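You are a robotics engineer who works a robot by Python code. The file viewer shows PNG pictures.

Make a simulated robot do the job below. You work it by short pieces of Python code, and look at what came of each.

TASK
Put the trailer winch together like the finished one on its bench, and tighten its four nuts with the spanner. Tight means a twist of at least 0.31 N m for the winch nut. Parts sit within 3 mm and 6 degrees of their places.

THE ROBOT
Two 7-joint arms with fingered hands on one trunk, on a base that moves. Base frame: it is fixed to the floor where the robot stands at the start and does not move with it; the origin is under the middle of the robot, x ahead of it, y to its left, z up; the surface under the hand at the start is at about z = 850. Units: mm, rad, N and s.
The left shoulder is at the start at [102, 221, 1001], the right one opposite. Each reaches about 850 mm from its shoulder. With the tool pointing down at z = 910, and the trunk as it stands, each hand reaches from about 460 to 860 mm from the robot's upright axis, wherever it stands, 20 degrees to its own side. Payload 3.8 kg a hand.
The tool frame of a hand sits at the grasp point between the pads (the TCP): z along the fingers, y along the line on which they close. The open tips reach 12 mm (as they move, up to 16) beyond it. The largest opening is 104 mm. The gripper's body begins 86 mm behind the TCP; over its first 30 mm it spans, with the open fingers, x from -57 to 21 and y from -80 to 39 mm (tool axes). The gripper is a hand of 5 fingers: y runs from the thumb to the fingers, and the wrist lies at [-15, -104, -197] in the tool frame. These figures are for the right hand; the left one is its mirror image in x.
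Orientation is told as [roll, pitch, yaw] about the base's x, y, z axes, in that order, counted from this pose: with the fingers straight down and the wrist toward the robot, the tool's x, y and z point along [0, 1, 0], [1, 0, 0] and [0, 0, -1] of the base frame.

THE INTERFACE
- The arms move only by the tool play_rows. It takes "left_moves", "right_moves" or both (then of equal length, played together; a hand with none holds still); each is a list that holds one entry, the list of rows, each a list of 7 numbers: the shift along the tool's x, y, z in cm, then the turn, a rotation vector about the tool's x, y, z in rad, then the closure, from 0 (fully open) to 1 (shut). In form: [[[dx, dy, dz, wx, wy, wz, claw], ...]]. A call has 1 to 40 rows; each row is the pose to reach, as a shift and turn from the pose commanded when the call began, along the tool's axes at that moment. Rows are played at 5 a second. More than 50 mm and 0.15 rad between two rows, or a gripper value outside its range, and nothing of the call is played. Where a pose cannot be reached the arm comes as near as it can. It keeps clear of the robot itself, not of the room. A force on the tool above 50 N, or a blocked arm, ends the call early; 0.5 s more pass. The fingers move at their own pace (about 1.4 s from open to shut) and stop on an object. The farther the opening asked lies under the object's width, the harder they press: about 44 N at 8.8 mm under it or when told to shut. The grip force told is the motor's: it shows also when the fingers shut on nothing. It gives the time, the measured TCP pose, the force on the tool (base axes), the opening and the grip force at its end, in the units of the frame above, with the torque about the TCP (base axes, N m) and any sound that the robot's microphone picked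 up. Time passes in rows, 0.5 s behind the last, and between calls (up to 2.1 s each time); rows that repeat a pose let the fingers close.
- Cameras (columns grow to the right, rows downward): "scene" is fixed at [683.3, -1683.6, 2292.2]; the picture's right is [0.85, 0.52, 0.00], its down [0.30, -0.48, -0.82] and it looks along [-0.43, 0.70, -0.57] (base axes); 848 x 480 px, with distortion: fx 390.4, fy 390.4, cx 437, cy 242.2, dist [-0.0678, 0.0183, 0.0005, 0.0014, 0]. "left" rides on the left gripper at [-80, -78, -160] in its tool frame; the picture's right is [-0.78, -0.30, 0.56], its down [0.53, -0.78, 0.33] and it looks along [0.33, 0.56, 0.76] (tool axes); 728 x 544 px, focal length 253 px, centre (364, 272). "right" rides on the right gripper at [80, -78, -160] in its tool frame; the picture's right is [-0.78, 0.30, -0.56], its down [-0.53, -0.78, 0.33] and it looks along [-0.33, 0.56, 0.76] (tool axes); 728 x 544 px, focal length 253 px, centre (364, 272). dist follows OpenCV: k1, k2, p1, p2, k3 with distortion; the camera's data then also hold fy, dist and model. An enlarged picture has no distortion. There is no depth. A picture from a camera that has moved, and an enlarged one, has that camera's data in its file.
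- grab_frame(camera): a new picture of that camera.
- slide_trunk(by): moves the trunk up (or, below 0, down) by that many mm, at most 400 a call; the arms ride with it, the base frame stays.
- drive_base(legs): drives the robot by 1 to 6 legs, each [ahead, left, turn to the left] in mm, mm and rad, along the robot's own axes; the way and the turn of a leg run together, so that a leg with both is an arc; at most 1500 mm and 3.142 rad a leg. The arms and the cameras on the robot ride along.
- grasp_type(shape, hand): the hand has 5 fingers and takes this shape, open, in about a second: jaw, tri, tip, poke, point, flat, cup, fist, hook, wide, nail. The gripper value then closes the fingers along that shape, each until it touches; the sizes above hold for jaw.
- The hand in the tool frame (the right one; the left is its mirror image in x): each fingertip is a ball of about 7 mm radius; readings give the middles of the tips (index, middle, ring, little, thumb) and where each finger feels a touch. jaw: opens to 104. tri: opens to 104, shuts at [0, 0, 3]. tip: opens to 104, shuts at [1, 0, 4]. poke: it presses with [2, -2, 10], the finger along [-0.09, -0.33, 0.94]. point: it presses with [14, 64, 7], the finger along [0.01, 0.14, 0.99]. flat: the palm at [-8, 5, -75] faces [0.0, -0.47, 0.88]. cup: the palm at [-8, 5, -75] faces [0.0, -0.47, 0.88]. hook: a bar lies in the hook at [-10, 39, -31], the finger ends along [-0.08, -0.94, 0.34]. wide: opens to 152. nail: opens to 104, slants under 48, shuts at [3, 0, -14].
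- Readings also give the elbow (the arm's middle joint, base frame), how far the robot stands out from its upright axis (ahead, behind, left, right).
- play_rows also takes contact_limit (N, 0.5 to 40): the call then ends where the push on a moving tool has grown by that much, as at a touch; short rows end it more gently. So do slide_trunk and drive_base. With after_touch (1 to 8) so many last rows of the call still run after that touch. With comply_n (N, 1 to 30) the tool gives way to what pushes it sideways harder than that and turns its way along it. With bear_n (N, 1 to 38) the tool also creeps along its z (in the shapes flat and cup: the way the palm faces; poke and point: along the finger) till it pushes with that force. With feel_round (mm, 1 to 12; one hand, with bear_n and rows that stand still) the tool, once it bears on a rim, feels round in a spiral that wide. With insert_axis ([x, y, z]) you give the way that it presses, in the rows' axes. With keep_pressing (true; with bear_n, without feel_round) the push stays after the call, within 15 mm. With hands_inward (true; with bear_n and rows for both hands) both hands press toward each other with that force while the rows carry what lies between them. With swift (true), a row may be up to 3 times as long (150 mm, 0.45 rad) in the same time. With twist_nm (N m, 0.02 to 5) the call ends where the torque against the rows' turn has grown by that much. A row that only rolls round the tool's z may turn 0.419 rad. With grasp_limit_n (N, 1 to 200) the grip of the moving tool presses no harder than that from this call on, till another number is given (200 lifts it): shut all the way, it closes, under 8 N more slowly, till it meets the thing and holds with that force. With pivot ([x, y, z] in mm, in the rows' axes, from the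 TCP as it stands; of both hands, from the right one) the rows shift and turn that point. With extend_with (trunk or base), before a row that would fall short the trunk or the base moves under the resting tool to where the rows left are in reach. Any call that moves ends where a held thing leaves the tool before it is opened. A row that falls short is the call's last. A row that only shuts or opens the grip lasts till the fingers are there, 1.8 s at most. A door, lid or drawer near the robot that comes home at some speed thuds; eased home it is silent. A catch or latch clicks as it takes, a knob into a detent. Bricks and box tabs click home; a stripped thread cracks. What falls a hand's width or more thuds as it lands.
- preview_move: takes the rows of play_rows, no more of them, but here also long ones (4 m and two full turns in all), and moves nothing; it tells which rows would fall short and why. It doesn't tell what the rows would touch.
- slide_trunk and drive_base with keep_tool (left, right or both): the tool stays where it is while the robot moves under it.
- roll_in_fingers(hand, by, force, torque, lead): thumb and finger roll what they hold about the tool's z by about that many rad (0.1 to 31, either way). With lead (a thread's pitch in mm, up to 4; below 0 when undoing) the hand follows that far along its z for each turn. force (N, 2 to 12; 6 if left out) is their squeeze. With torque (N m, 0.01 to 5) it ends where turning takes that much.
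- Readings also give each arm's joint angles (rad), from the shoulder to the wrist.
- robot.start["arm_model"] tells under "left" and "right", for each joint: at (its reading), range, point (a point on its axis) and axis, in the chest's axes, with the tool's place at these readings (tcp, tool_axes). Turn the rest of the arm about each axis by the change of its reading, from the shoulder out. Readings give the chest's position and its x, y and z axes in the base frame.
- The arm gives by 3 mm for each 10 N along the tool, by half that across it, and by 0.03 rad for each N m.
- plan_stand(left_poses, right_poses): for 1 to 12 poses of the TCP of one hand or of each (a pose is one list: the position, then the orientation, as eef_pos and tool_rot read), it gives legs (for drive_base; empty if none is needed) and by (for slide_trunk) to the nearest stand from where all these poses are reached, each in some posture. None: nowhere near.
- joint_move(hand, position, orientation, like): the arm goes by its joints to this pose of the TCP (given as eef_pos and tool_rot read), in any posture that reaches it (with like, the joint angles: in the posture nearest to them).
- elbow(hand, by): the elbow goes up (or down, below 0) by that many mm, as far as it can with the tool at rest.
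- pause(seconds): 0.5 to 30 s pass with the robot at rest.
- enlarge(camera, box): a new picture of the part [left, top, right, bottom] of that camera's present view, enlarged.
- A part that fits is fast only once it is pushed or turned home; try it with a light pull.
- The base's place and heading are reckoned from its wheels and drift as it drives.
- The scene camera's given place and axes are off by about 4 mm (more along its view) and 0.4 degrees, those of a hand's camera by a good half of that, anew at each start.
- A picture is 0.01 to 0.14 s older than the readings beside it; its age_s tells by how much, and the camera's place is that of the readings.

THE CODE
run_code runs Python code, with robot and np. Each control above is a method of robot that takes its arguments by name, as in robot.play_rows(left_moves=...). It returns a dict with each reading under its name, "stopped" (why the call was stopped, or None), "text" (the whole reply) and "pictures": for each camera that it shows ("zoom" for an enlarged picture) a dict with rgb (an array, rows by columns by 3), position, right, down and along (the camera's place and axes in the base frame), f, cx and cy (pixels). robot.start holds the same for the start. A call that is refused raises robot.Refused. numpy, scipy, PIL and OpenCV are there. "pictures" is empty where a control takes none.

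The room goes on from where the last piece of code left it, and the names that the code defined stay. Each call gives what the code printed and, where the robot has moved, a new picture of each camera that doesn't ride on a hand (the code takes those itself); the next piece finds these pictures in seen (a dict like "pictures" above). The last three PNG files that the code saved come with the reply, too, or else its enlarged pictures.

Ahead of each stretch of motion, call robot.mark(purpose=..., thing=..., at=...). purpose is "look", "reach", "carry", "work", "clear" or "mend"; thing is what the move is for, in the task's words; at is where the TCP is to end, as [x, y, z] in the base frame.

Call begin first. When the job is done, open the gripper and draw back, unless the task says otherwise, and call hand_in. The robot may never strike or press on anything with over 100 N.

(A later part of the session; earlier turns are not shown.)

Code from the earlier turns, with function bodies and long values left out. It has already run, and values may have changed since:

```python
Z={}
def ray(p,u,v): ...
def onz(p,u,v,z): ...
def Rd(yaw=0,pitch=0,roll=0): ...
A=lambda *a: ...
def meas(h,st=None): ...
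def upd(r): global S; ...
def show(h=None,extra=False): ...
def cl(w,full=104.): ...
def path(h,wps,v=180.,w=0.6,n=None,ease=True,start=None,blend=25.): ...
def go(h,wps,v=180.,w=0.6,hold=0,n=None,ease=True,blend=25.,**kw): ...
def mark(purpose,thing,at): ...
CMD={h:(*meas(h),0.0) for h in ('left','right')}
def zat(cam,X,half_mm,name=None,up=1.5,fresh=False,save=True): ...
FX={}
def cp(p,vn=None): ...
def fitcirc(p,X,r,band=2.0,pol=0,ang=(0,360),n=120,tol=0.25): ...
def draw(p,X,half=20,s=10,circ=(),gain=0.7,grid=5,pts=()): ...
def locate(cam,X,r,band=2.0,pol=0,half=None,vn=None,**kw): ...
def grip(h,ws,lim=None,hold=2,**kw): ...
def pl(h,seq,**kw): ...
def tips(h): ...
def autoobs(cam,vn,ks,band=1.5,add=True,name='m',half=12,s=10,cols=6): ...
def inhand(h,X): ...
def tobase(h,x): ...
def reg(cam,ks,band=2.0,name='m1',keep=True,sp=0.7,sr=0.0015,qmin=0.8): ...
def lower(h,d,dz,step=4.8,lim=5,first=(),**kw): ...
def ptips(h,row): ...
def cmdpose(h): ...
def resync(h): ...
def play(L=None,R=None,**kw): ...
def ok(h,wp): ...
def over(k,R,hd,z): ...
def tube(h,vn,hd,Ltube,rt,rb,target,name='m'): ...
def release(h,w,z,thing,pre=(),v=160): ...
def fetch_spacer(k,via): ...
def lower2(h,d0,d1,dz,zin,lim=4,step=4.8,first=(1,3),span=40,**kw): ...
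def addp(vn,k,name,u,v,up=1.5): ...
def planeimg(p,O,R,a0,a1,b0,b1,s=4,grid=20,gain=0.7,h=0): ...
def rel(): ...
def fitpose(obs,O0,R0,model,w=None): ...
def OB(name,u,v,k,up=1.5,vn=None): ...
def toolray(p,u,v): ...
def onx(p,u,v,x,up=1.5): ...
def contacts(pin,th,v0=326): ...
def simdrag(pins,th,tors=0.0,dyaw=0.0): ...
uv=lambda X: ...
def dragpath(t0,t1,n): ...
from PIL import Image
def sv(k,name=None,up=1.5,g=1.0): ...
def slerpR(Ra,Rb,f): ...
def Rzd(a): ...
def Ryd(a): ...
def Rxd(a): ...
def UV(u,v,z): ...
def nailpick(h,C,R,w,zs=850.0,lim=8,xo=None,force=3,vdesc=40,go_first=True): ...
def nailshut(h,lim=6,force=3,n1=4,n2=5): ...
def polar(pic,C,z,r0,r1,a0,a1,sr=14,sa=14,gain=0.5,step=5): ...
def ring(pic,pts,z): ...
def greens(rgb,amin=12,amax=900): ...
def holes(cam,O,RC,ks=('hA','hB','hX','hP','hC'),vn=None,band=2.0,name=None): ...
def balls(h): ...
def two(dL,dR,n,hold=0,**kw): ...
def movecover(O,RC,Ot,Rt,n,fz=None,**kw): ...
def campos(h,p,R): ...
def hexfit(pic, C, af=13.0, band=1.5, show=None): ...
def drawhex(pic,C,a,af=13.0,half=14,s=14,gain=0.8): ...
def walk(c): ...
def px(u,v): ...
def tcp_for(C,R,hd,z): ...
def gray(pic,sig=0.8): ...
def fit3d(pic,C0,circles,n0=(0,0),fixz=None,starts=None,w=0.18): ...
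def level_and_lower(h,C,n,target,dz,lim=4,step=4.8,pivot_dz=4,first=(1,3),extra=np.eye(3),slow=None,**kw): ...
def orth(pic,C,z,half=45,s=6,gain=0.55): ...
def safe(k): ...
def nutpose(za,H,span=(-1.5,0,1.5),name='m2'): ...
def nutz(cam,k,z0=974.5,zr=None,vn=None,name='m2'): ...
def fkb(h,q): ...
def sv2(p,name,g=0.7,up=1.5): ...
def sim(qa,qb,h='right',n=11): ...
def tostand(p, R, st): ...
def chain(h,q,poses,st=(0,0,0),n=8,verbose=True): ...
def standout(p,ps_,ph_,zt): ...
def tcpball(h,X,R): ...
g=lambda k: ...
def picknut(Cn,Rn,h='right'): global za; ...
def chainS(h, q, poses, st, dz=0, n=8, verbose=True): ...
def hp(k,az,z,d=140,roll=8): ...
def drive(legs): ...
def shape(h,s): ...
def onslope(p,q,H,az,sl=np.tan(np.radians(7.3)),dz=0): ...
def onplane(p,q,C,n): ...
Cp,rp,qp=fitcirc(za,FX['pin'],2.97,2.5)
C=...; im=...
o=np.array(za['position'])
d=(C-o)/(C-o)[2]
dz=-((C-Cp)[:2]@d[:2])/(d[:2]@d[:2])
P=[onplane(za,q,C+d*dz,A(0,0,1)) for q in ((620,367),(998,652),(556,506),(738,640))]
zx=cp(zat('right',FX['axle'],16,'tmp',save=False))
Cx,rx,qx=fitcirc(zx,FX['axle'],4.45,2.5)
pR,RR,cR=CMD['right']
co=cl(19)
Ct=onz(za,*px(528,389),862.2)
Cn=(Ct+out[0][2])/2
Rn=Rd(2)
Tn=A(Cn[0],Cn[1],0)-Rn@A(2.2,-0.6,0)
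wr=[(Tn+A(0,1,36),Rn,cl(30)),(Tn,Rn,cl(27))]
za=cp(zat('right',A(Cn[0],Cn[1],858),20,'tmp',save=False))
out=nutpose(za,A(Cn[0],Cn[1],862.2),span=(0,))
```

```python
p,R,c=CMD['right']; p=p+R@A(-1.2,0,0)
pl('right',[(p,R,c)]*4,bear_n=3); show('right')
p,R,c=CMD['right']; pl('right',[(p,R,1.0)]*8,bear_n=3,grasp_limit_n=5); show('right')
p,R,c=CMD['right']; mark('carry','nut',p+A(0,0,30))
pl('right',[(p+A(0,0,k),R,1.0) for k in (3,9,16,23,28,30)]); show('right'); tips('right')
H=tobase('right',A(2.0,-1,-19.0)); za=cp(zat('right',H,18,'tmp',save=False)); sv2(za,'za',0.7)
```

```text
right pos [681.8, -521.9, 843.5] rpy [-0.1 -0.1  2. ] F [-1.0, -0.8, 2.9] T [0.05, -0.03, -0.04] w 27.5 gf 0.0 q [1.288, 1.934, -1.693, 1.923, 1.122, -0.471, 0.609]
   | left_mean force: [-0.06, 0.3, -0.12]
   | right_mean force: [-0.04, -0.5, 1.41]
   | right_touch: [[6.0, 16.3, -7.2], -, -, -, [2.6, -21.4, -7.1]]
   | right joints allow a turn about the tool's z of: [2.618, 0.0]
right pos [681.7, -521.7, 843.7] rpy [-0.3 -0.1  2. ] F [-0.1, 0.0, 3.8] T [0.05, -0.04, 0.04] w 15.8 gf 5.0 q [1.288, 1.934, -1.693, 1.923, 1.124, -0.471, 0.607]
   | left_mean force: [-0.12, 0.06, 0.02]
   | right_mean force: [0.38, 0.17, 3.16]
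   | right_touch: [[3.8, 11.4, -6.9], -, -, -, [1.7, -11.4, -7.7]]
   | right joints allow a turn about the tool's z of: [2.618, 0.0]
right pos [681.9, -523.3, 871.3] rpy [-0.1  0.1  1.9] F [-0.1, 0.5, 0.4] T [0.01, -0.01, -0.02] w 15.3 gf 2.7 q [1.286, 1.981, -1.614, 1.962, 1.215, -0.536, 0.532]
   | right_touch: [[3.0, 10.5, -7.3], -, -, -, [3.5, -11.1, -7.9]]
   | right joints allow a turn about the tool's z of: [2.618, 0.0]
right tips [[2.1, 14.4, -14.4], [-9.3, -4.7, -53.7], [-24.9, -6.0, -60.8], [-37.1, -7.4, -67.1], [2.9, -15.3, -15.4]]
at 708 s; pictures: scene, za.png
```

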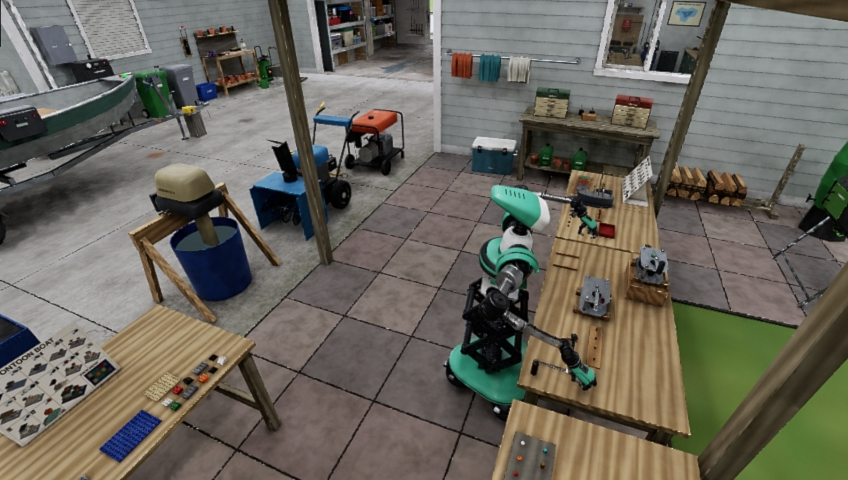

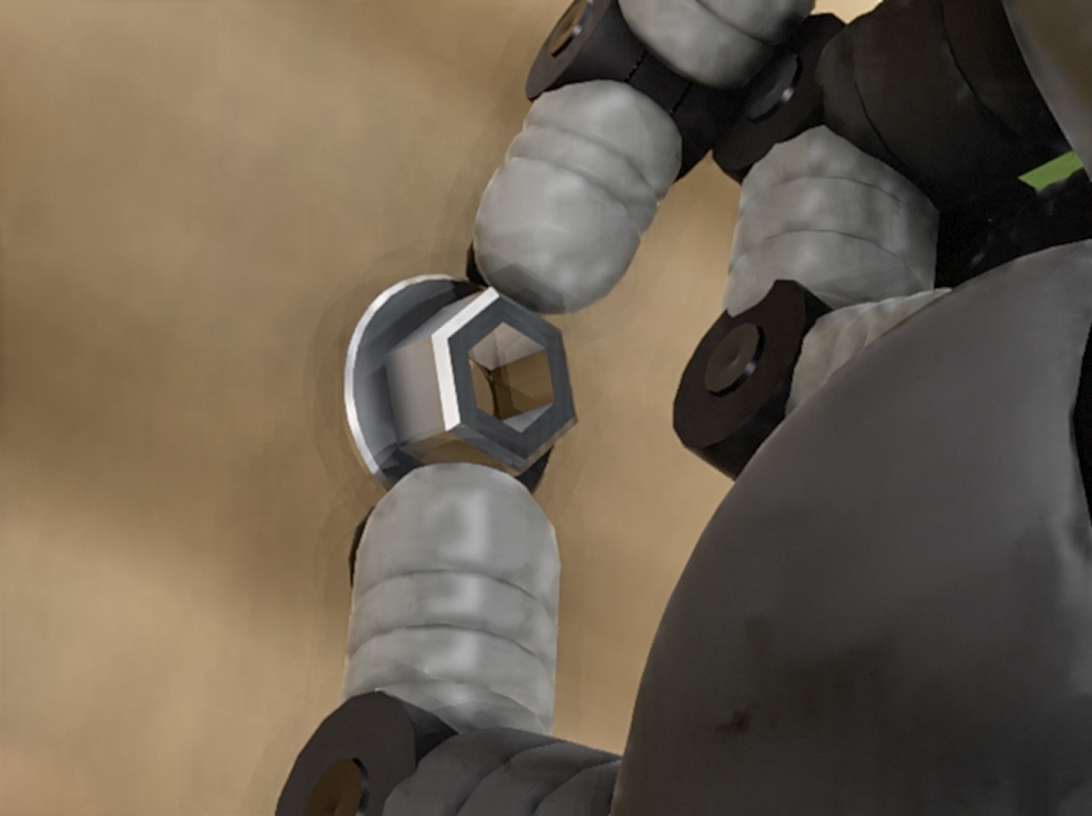

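```python
pr,Rr=meas('right'); Ct=onz(za,*px(512,377),pr[2]+20.3); hdN=inhand('right',Ct); print(hdN.round(2))
Rn=Rd(15); Tb=tcp_for(FX['pin'],Rn,hdN,1005.5)
wr=[(A(668,-400,965),Rd(5),1.0),(A(625,-190,1042),Rd(12),1.0),(Tb+A(0,-25,30),Rn,1.0),(Tb+A(0,0,9),Rn,1.0),(Tb,Rn,1.0)]
if ok('right',wr):
    mark('carry','nut',Tb); go('right',wr,v=140,blend=25); show('right')
za=cp(zat('right',FX['pin']+A(0,0,3),22,'tmp',save=False)); sv2(za,'za',0.7)
zb=cp(zat('left',FX['pin']+A(0,0,4),18,'tmp',save=False)); sv2(zb,'zb',0.7)
```

```text
[  4.93  -2.22 -20.31]
right pos [613.7, -34.5, 1005.5] rpy [ 0.1 -0.3 14.7] F [1.1, 0.4, 0.5] T [0.0, 0.0, 0.03] w 14.5 gf 3.3 q [1.522, 0.726, -1.326, 2.171, 0.897, -1.679, 1.414]
   | right_touch: [[3.4, 10.2, -7.5], -, -, -, [3.8, -11.2, -8.1]]
   | right joints allow a turn about the tool's z of: [1.745, -4.014]
at 713 s; pictures: scene, za.png, zb.png
```

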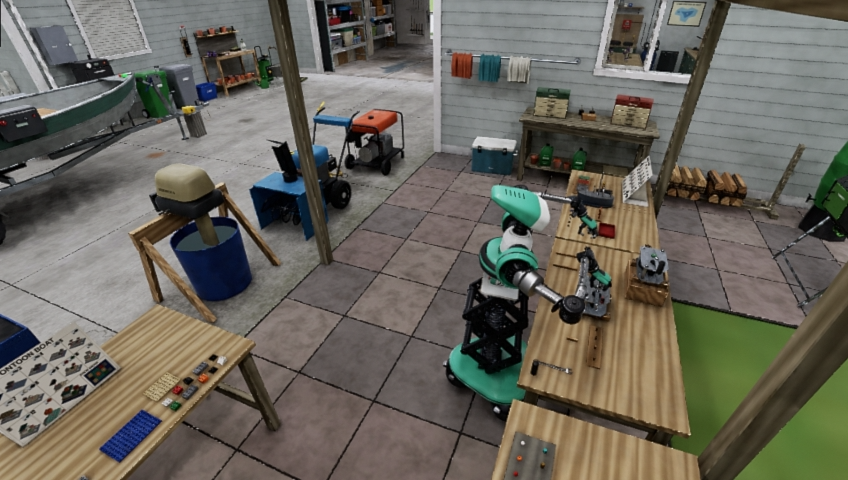

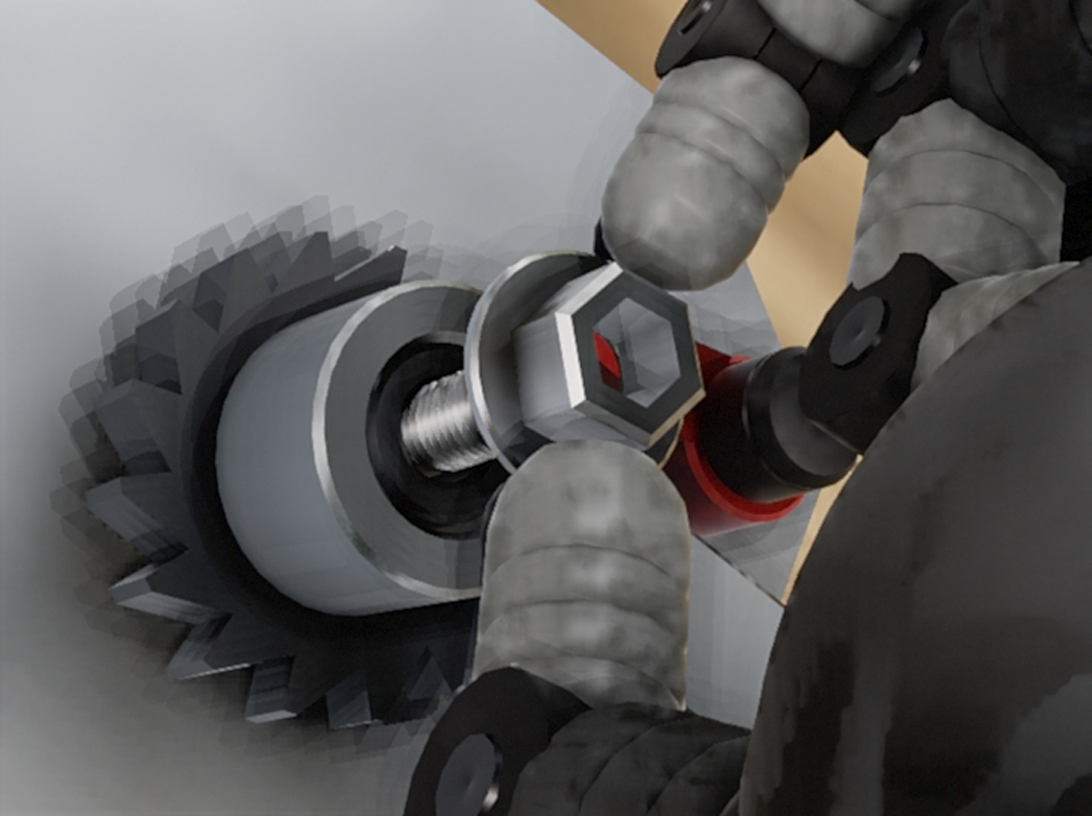

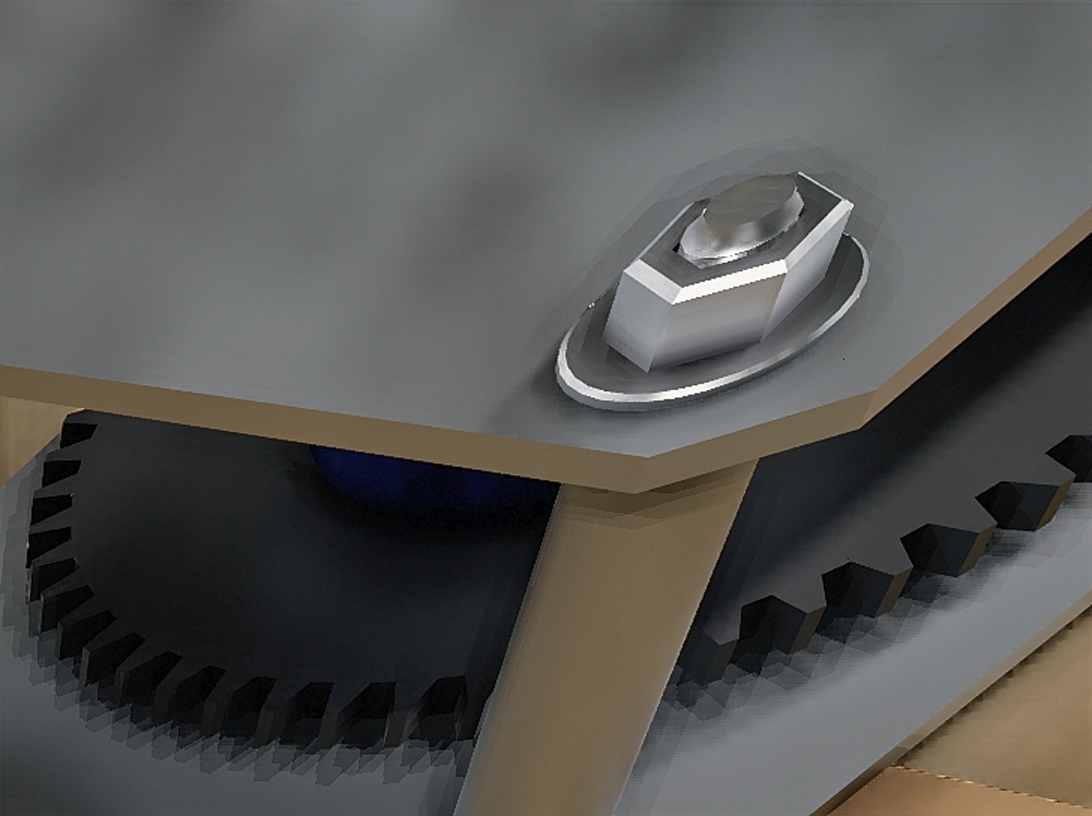

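```python
pr,Rr=meas('right')
Ct=onz(za,*px(635,352),pr[2]+20.3); print('top',Ct.round(2))
c,a,e=ring(za,[(570,253),(525,262),(492,292),(478,345),(481,400),(497,440),(517,468),(665,463),(681,425)],pr[2]+20.3-8.2); print('flange',c.round(2),e)
c,a,e=ring(za,[(455,332),(410,341),(378,372),(366,425),(380,485),(415,525),(465,539)],996.4); print('hub bore',c.round(2),e)
c,a,e=ring(za,[(430,385),(408,403),(401,432),(411,462),(440,476)],995.5); print('pin base',c.round(2),e)
zx=cp(zat('right',FX['axle'],16,'tmp',save=False)); Cx,rx,qx=fitcirc(zx,FX['axle'],4.45,2.5); print('pin by axle',(Cx-FX['axle']+FX['pin']).round(2),qx)
# lines of the pin's sides
for q in ((463,372),(495,461)):
    o,d=ray(za,*px(*q)); t=np.cross(d,A(0,0,1)); t/=np.linalg.norm(t); print('side dist',((A(*c[:2],0)-o)@t).round(2))
```

```text
top [ 610.54  -30.83 1025.8 ]
flange [610.79 -31.26  10.21] 0.19916624578265818
hub bore [610.47 -32.25   9.17] 0.09809921952235534
pin base [610.04 -31.15   4.06] 0.15844398909075696
pin by axle [ 610.69  -31.08 1008.84] 1.0
side dist 4.07
side dist -3.99
at 713 s; pictures: 1664_zoom.png
```

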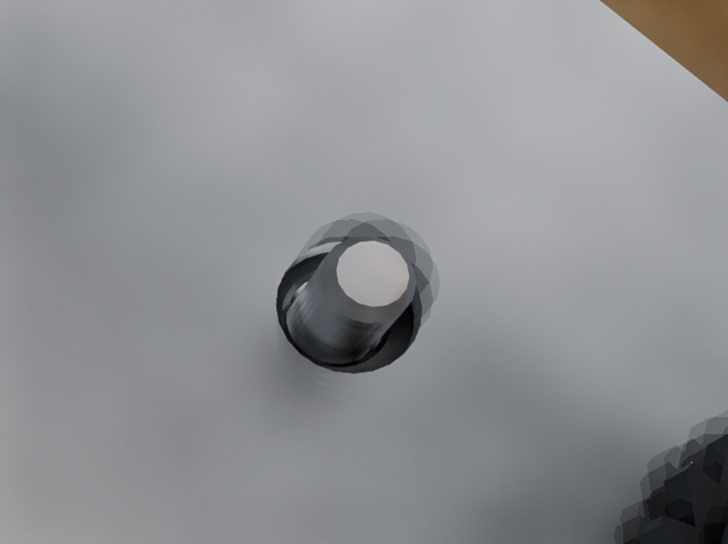

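```python
mark('carry','nut',CMD['right'][0]-A(0,0,14))
z0=CMD['right'][0][2]
r=lower('right',(-0.3,-0.1),18,step=2.5,lim=2,first=(1.5,4)); show('right'); print(z0-CMD['right'][0][2])
za=cp(zat('right',FX['pin'],22,'tmp',save=False)); sv2(za,'za',0.7)
```

```text
STOPPED: stopped in row 6 (right hand): the force on the tool changed by as much as was asked; the commanded pose now lies on the row's line, as far along as the tool got
right pos [613.5, -34.7, 996.7] rpy [ 0.1 -0.3 14.7] F [-0.5, 0.2, -0.1] T [0.02, 0.02, 0.02] w 14.5 gf 3.3 q [1.51, 0.731, -1.351, 2.173, 0.876, -1.66, 1.426]
   | right_touch: [[3.5, 10.6, -8.0], -, -, -, [5.0, -10.3, -8.1]]
   | right joints allow a turn about the tool's z of: [1.745, -4.014]
   | stopped in row 6 (right hand): the force on the tool changed by as much as was asked; the commanded pose now lies on the row's line, as far along as the tool got
7.5
at 715 s; pictures: scene, za.png
```

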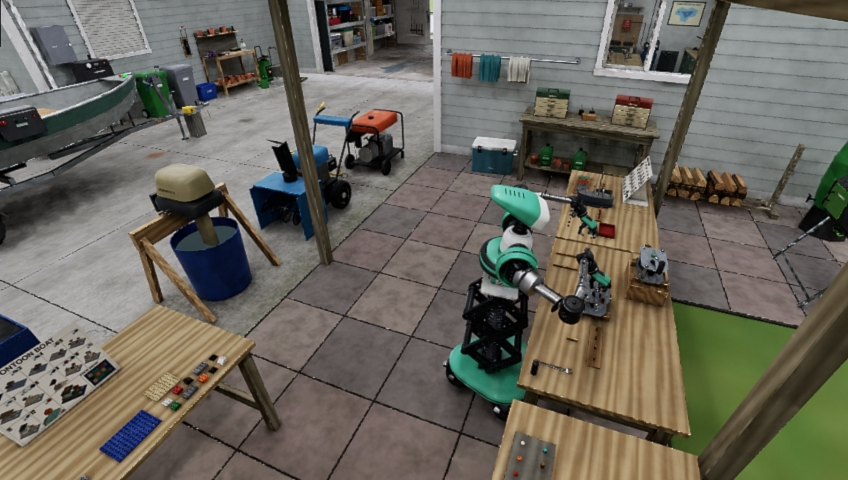

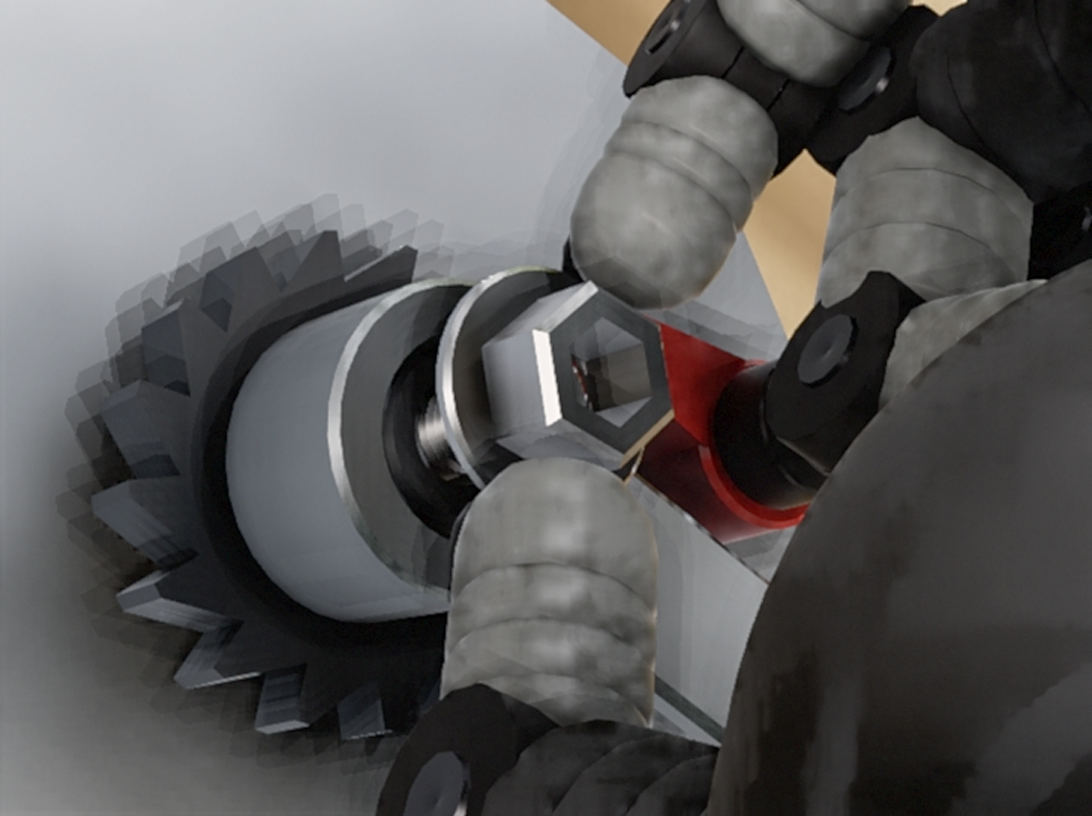

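```python
pr,Rr=meas('right')
for dz in (19,20.3):
    Ct=onz(za,*px(609,371),pr[2]+dz); print('top',Ct.round(2))
    c,a,e=ring(za,[(545,268),(500,277),(465,305),(449,360),(452,415),(468,460),(486,487),(630,478),(640,455)],pr[2]+dz-8.2); print('flange',c.round(2),e)
c,a,e=ring(za,[(420,410),(415,432),(424,463),(450,480)],995.5); print('pin base',c.round(2),e)
c,a,e=ring(za,[(440,337),(402,360),(383,420),(392,480),(425,525),(450,538)],996.4); print('hub bore',c.round(2),e)
zx=cp(zat('right',FX['axle'],16,'tmp',save=False)); Cx,rx,qx=fitcirc(zx,FX['axle'],4.45,2.5); print('pin by axle',(Cx-FX['axle']+FX['pin']).round(2),qx)
zz=cp(zat('right',FX['pin']+A(0,0,3),10,'tmp',save=False)); sv2(zz,'zz',0.6); zs=zat('scene',FX['pin'],30,'zs')
print(za['position'])
```

```text
top [ 612.21  -32.65 1015.7 ]
flange [612.11 -32.36  10.32] 0.4150196621941742
top [ 611.34  -32.15 1017.  ]
flange [611.29 -31.9   10.23] 0.41154590831255256
pin base [609.29 -31.66   3.8 ] 0.042723054072700606
hub bore [610.2  -32.98   9.21] 0.1602659532043944
pin by axle [ 610.25  -31.15 1008.84] 1.0
[ 514.15    23.204 1162.815]
at 715 s; pictures: zz.png, zs.png
```

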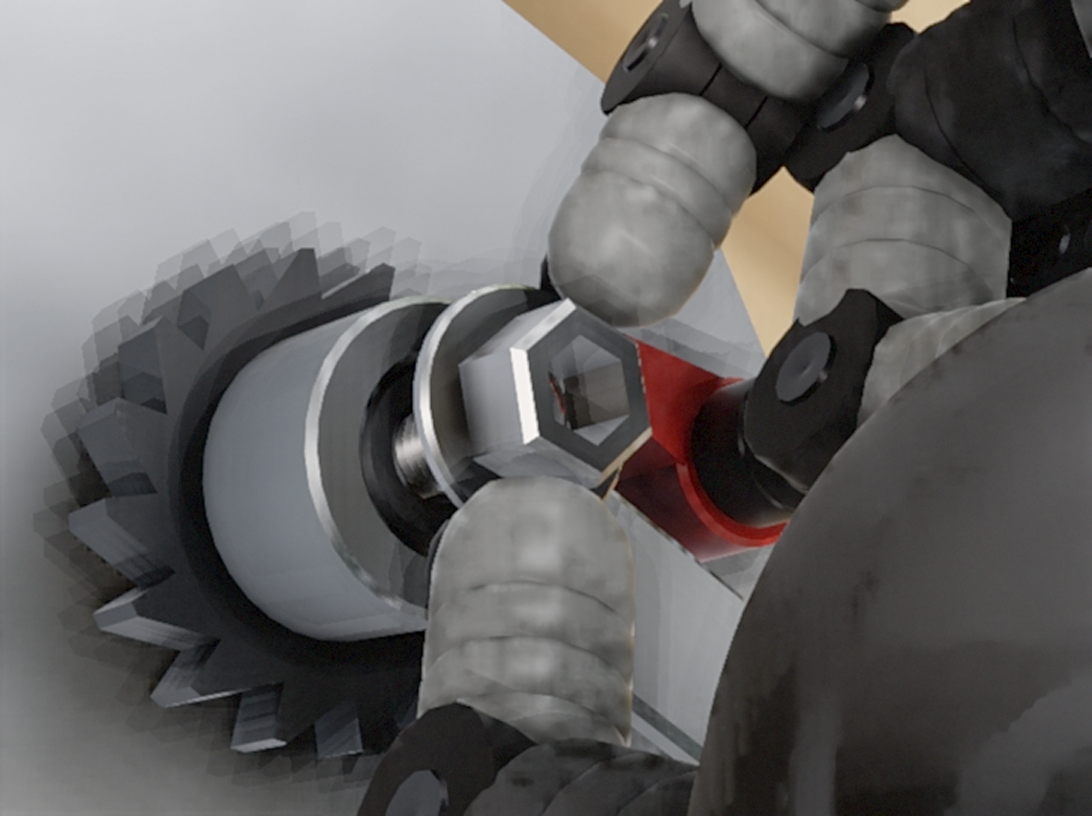

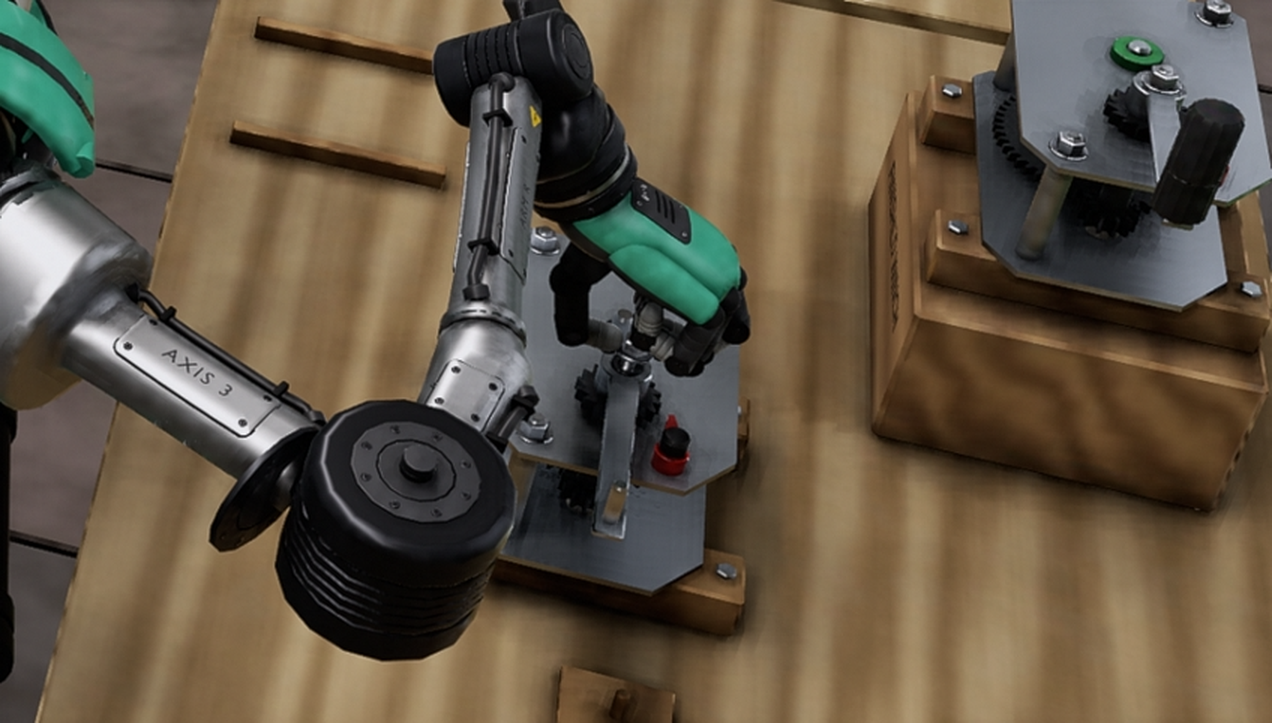

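```python
z0=CMD['right'][0][2]
r=lower('right',(-0.9,0.45),9,step=1.6,lim=2.5,first=(0.0,0.6)); show('right'); print(z0-CMD['right'][0][2])
za=cp(zat('right',FX['pin'],22,'tmp',save=False)); sv2(za,'za',0.7)
```

```text
STOPPED: stopped in row 8 (right hand): the force on the tool changed by as much as was asked; the commanded pose now lies on the row's line, as far along as the tool got
right pos [612.2, -35.0, 991.2] rpy [ 0.1 -0.3 14.8] F [-0.1, -1.1, 0.9] T [0.0, 0.01, -0.06] w 14.6 gf 3.1 q [1.497, 0.731, -1.36, 2.175, 0.859, -1.651, 1.431]
   | right_touch: [[3.9, 10.6, -7.8], -, -, -, [4.2, -11.3, -8.6]]
   | right joints allow a turn about the tool's z of: [1.745, -4.014]
   | stopped in row 8 (right hand): the force on the tool changed by as much as was asked; the commanded pose now lies on the row's line, as far along as the tool got
7.0
at 717 s; pictures: scene, za.png
```

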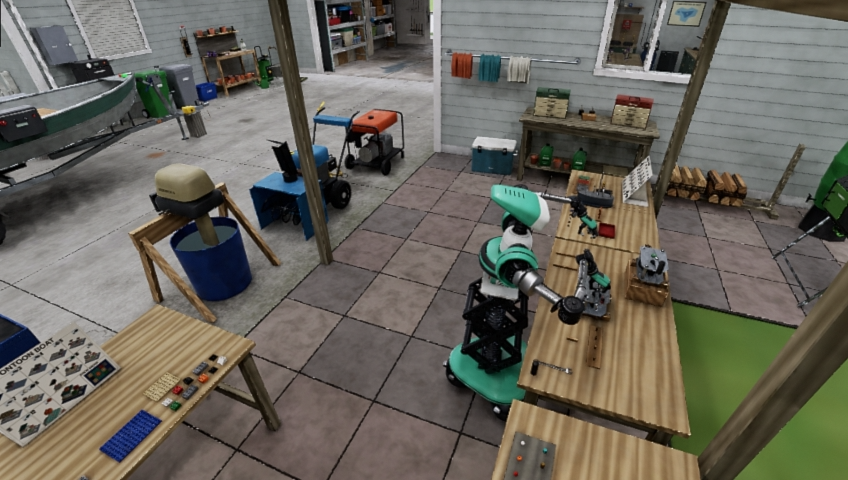

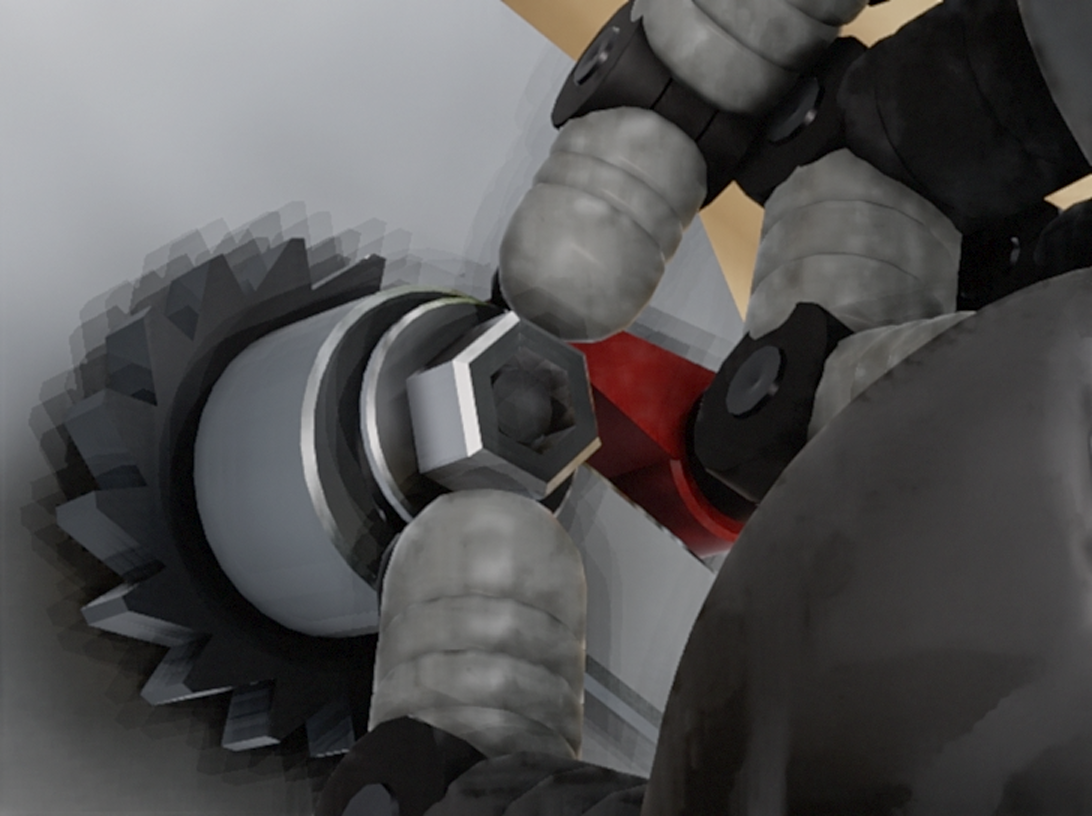

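```python
mark('work','nut',CMD['right'][0]-A(0,0,4))
r=robot.roll_in_fingers(hand='right',by=21,force=6,torque=0.04,lead=1.25); upd(r)
print([l for l in r['text'].split('\n') if not l.startswith(('left','right','chest','robot','trunk','stands'))]); resync('right'); show('right'); tips('right')
CMD['right']=(CMD['right'][0],CMD['right'][1],cl(24))
za=cp(zat('right',FX['pin'],22,'tmp',save=False)); sv2(za,'za',0.7); zs=zat('scene',FX['pin'],30,'zs')
```

```text
['time: 762.7', 'fingers rolled: 14.591', 'strokes: 23', 'stopped: the twist at the wrist rose to the torque asked for']
STOPPED: the twist at the wrist rose to the torque asked for
right pos [611.6, -34.6, 988.1] rpy [ 0.1 -0.2 14.8] F [-1.0, 0.5, 0.8] T [0.02, 0.01, -0.05] w 22.4 gf 0.1 q [1.494, 0.733, -1.361, 2.173, 0.855, -1.648, 1.429]
   | fingers rolled: 14.591
   | strokes: 23
   | stopped: the twist at the wrist rose to the torque asked for
right tips [[3.2, 18.8, -13.1], [-8.9, -2.5, -47.2], [-25.4, -4.9, -53.8], [-36.2, -7.1, -62.9], [3.3, -19.2, -15.4]]
at 763 s; pictures: scene, za.png, zs.png
```

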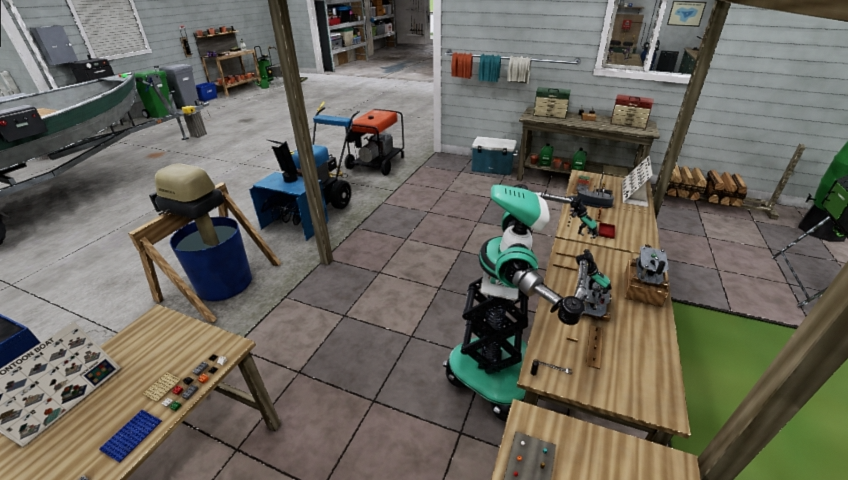

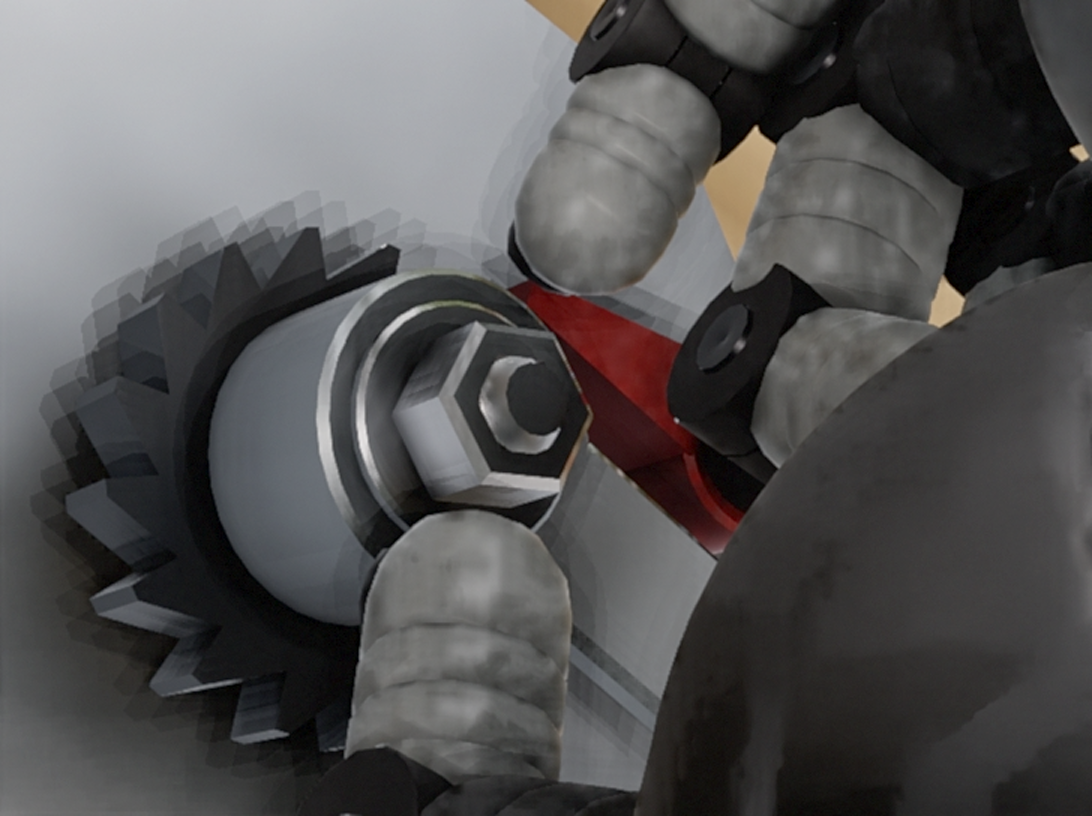

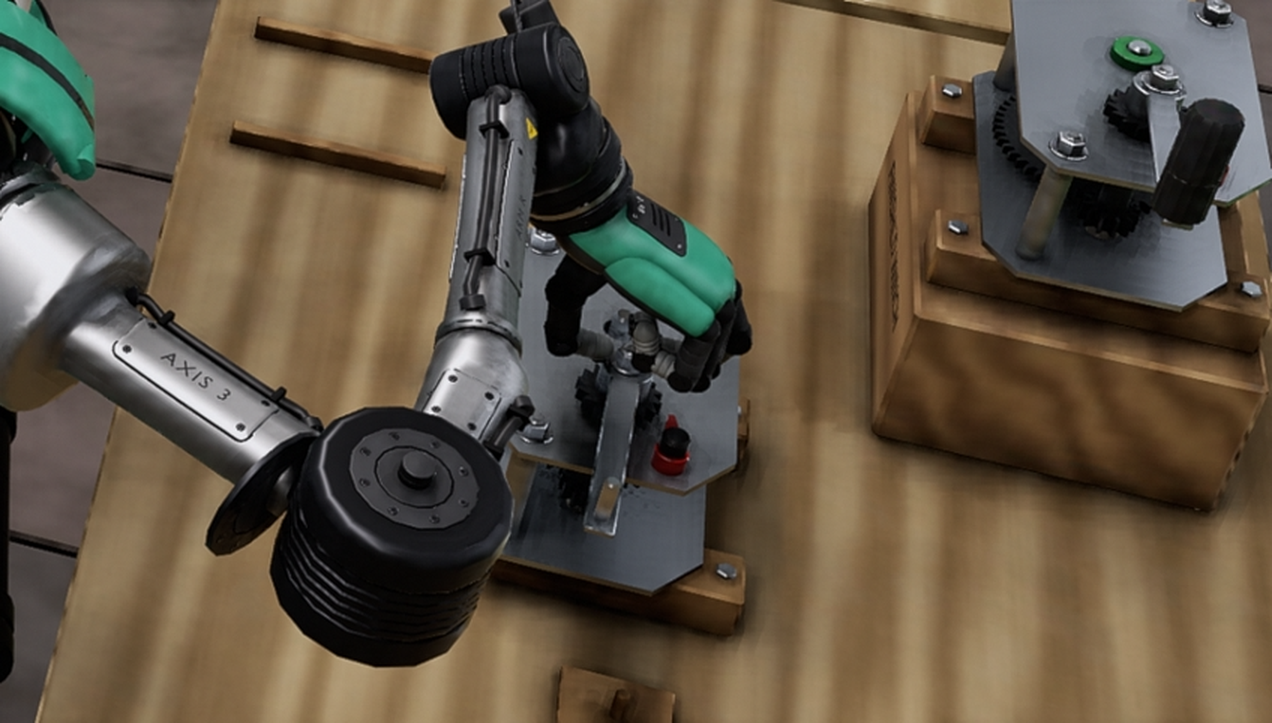

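```python
zz=cp(zat('right',FX['pin']-A(0,0,6),8,'tmp',save=False)); sv2(zz,'zz',0.55)
standout(za,(537,398),(521,404),1008.8)
Mp=A(825,240,1109)
print(Z['right']['position'])
zm=cp(zat('left',A(825,240,1090),30,'tmp',save=False)); sv2(zm,'zm',0.7)
zm2=cp(zat('right',A(825,240,1090),30,'tmp',save=False)); sv2(zm2,'zm2',0.7)
```

```text
stud [ 610.17  -31.46 1008.8 ] stands out 2.26 resid 0.01
[ 528.5    2.7 1192.9]
at 763 s; pictures: zz.png, zm.png, zm2.png
```

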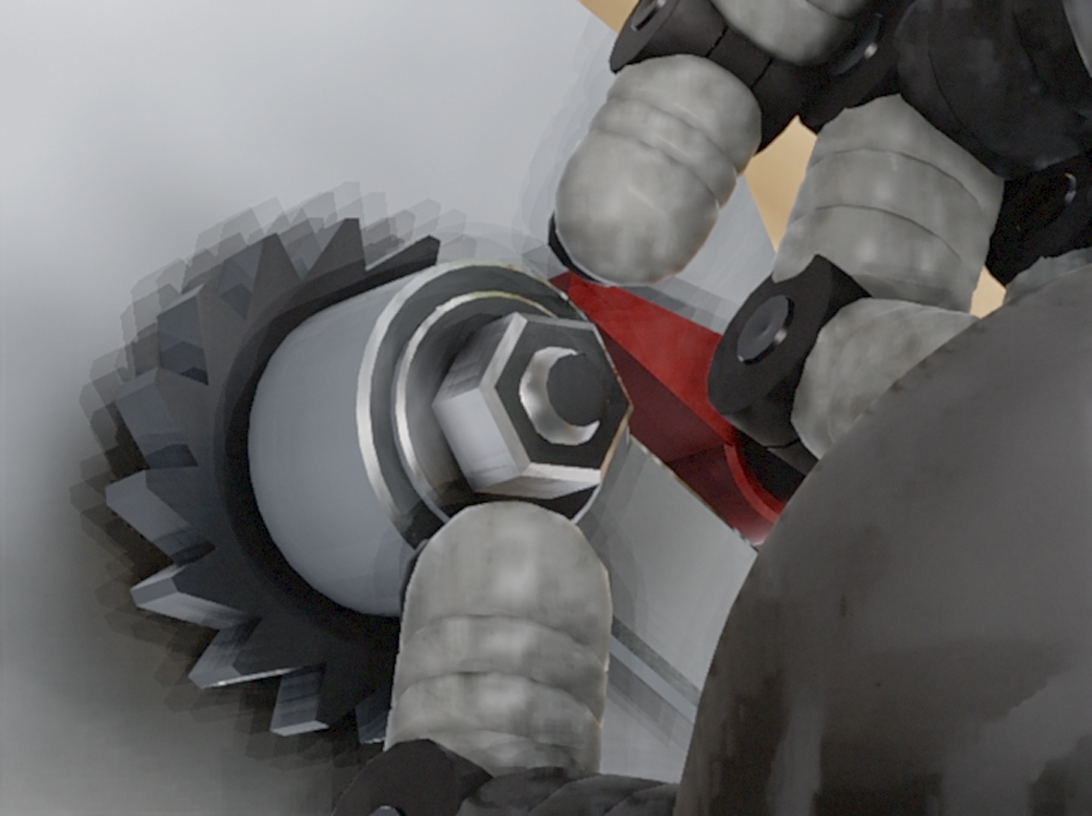

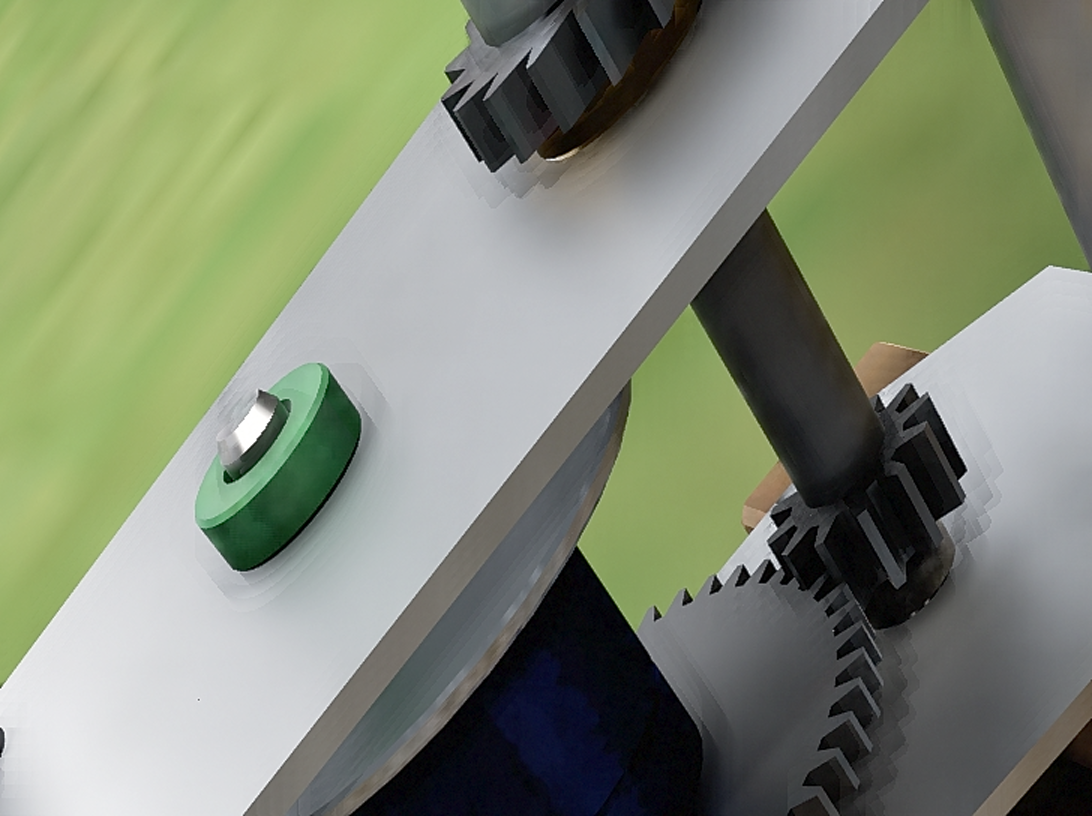

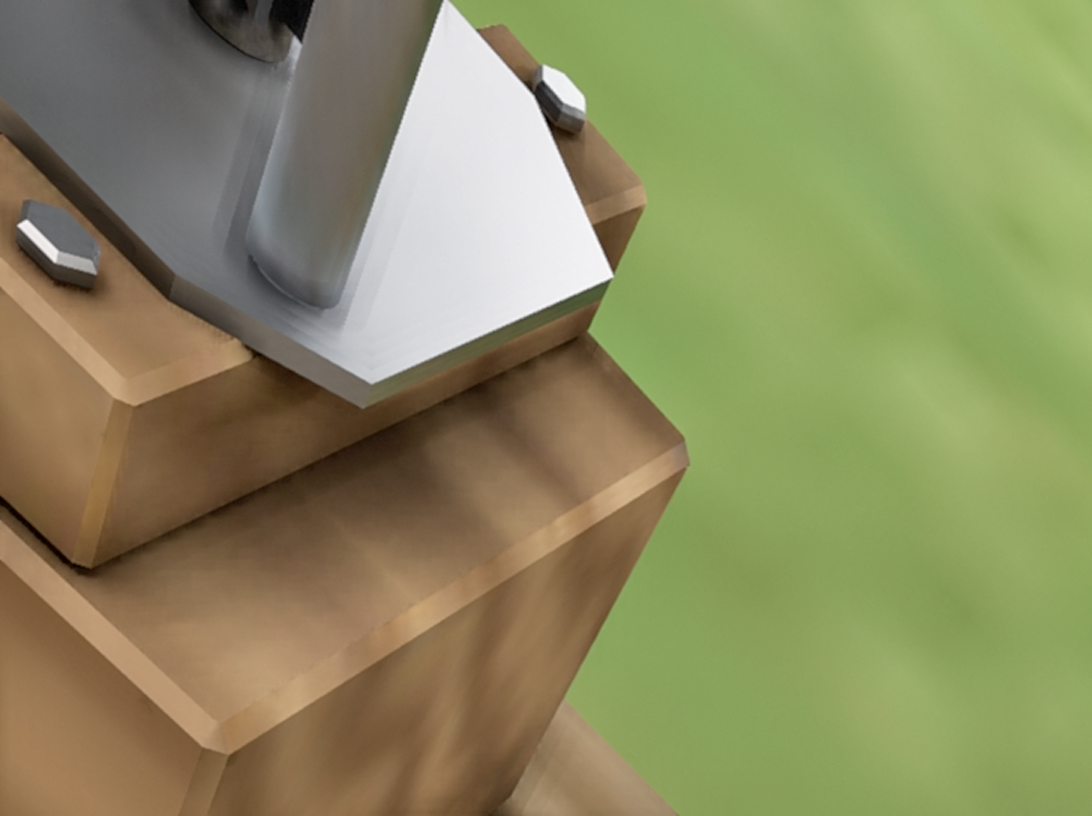

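```python
r=robot.roll_in_fingers(hand='right',by=5.5,force=6,torque=0.09,lead=1.25); upd(r)
print([l for l in r['text'].split('\n') if not l.startswith(('left','right','chest','robot','trunk','stands'))]); resync('right'); show('right'); tips('right')
CMD['right']=(CMD['right'][0],CMD['right'][1],cl(24))
za=cp(zat('right',FX['pin'],22,'tmp',save=False)); sv2(za,'za',0.6); zs=zat('scene',FX['pin'],30,'zs')
```

```text
['time: 791.6', 'fingers rolled: 4.468', 'strokes: 7', 'stopped: the twist at the wrist rose to the torque asked for']
STOPPED: the twist at the wrist rose to the torque asked for
right pos [612.6, -35.6, 989.8] rpy [-0.5 -0.3 14.2] F [-0.7, -0.2, -0.2] T [0.02, -0.01, 0.0] w 34.3 gf 0.0 q [1.475, 0.721, -1.344, 2.175, 0.84, -1.677, 1.431]
   | fingers rolled: 4.468
   | strokes: 7
   | stopped: the twist at the wrist rose to the torque asked for
right tips [[2.4, 24.5, -14.7], [-7.5, -3.5, -46.9], [-24.7, -6.9, -54.8], [-36.0, -7.7, -62.0], [0.8, -25.9, -14.6]]
at 792 s; pictures: scene, za.png, zs.png
```

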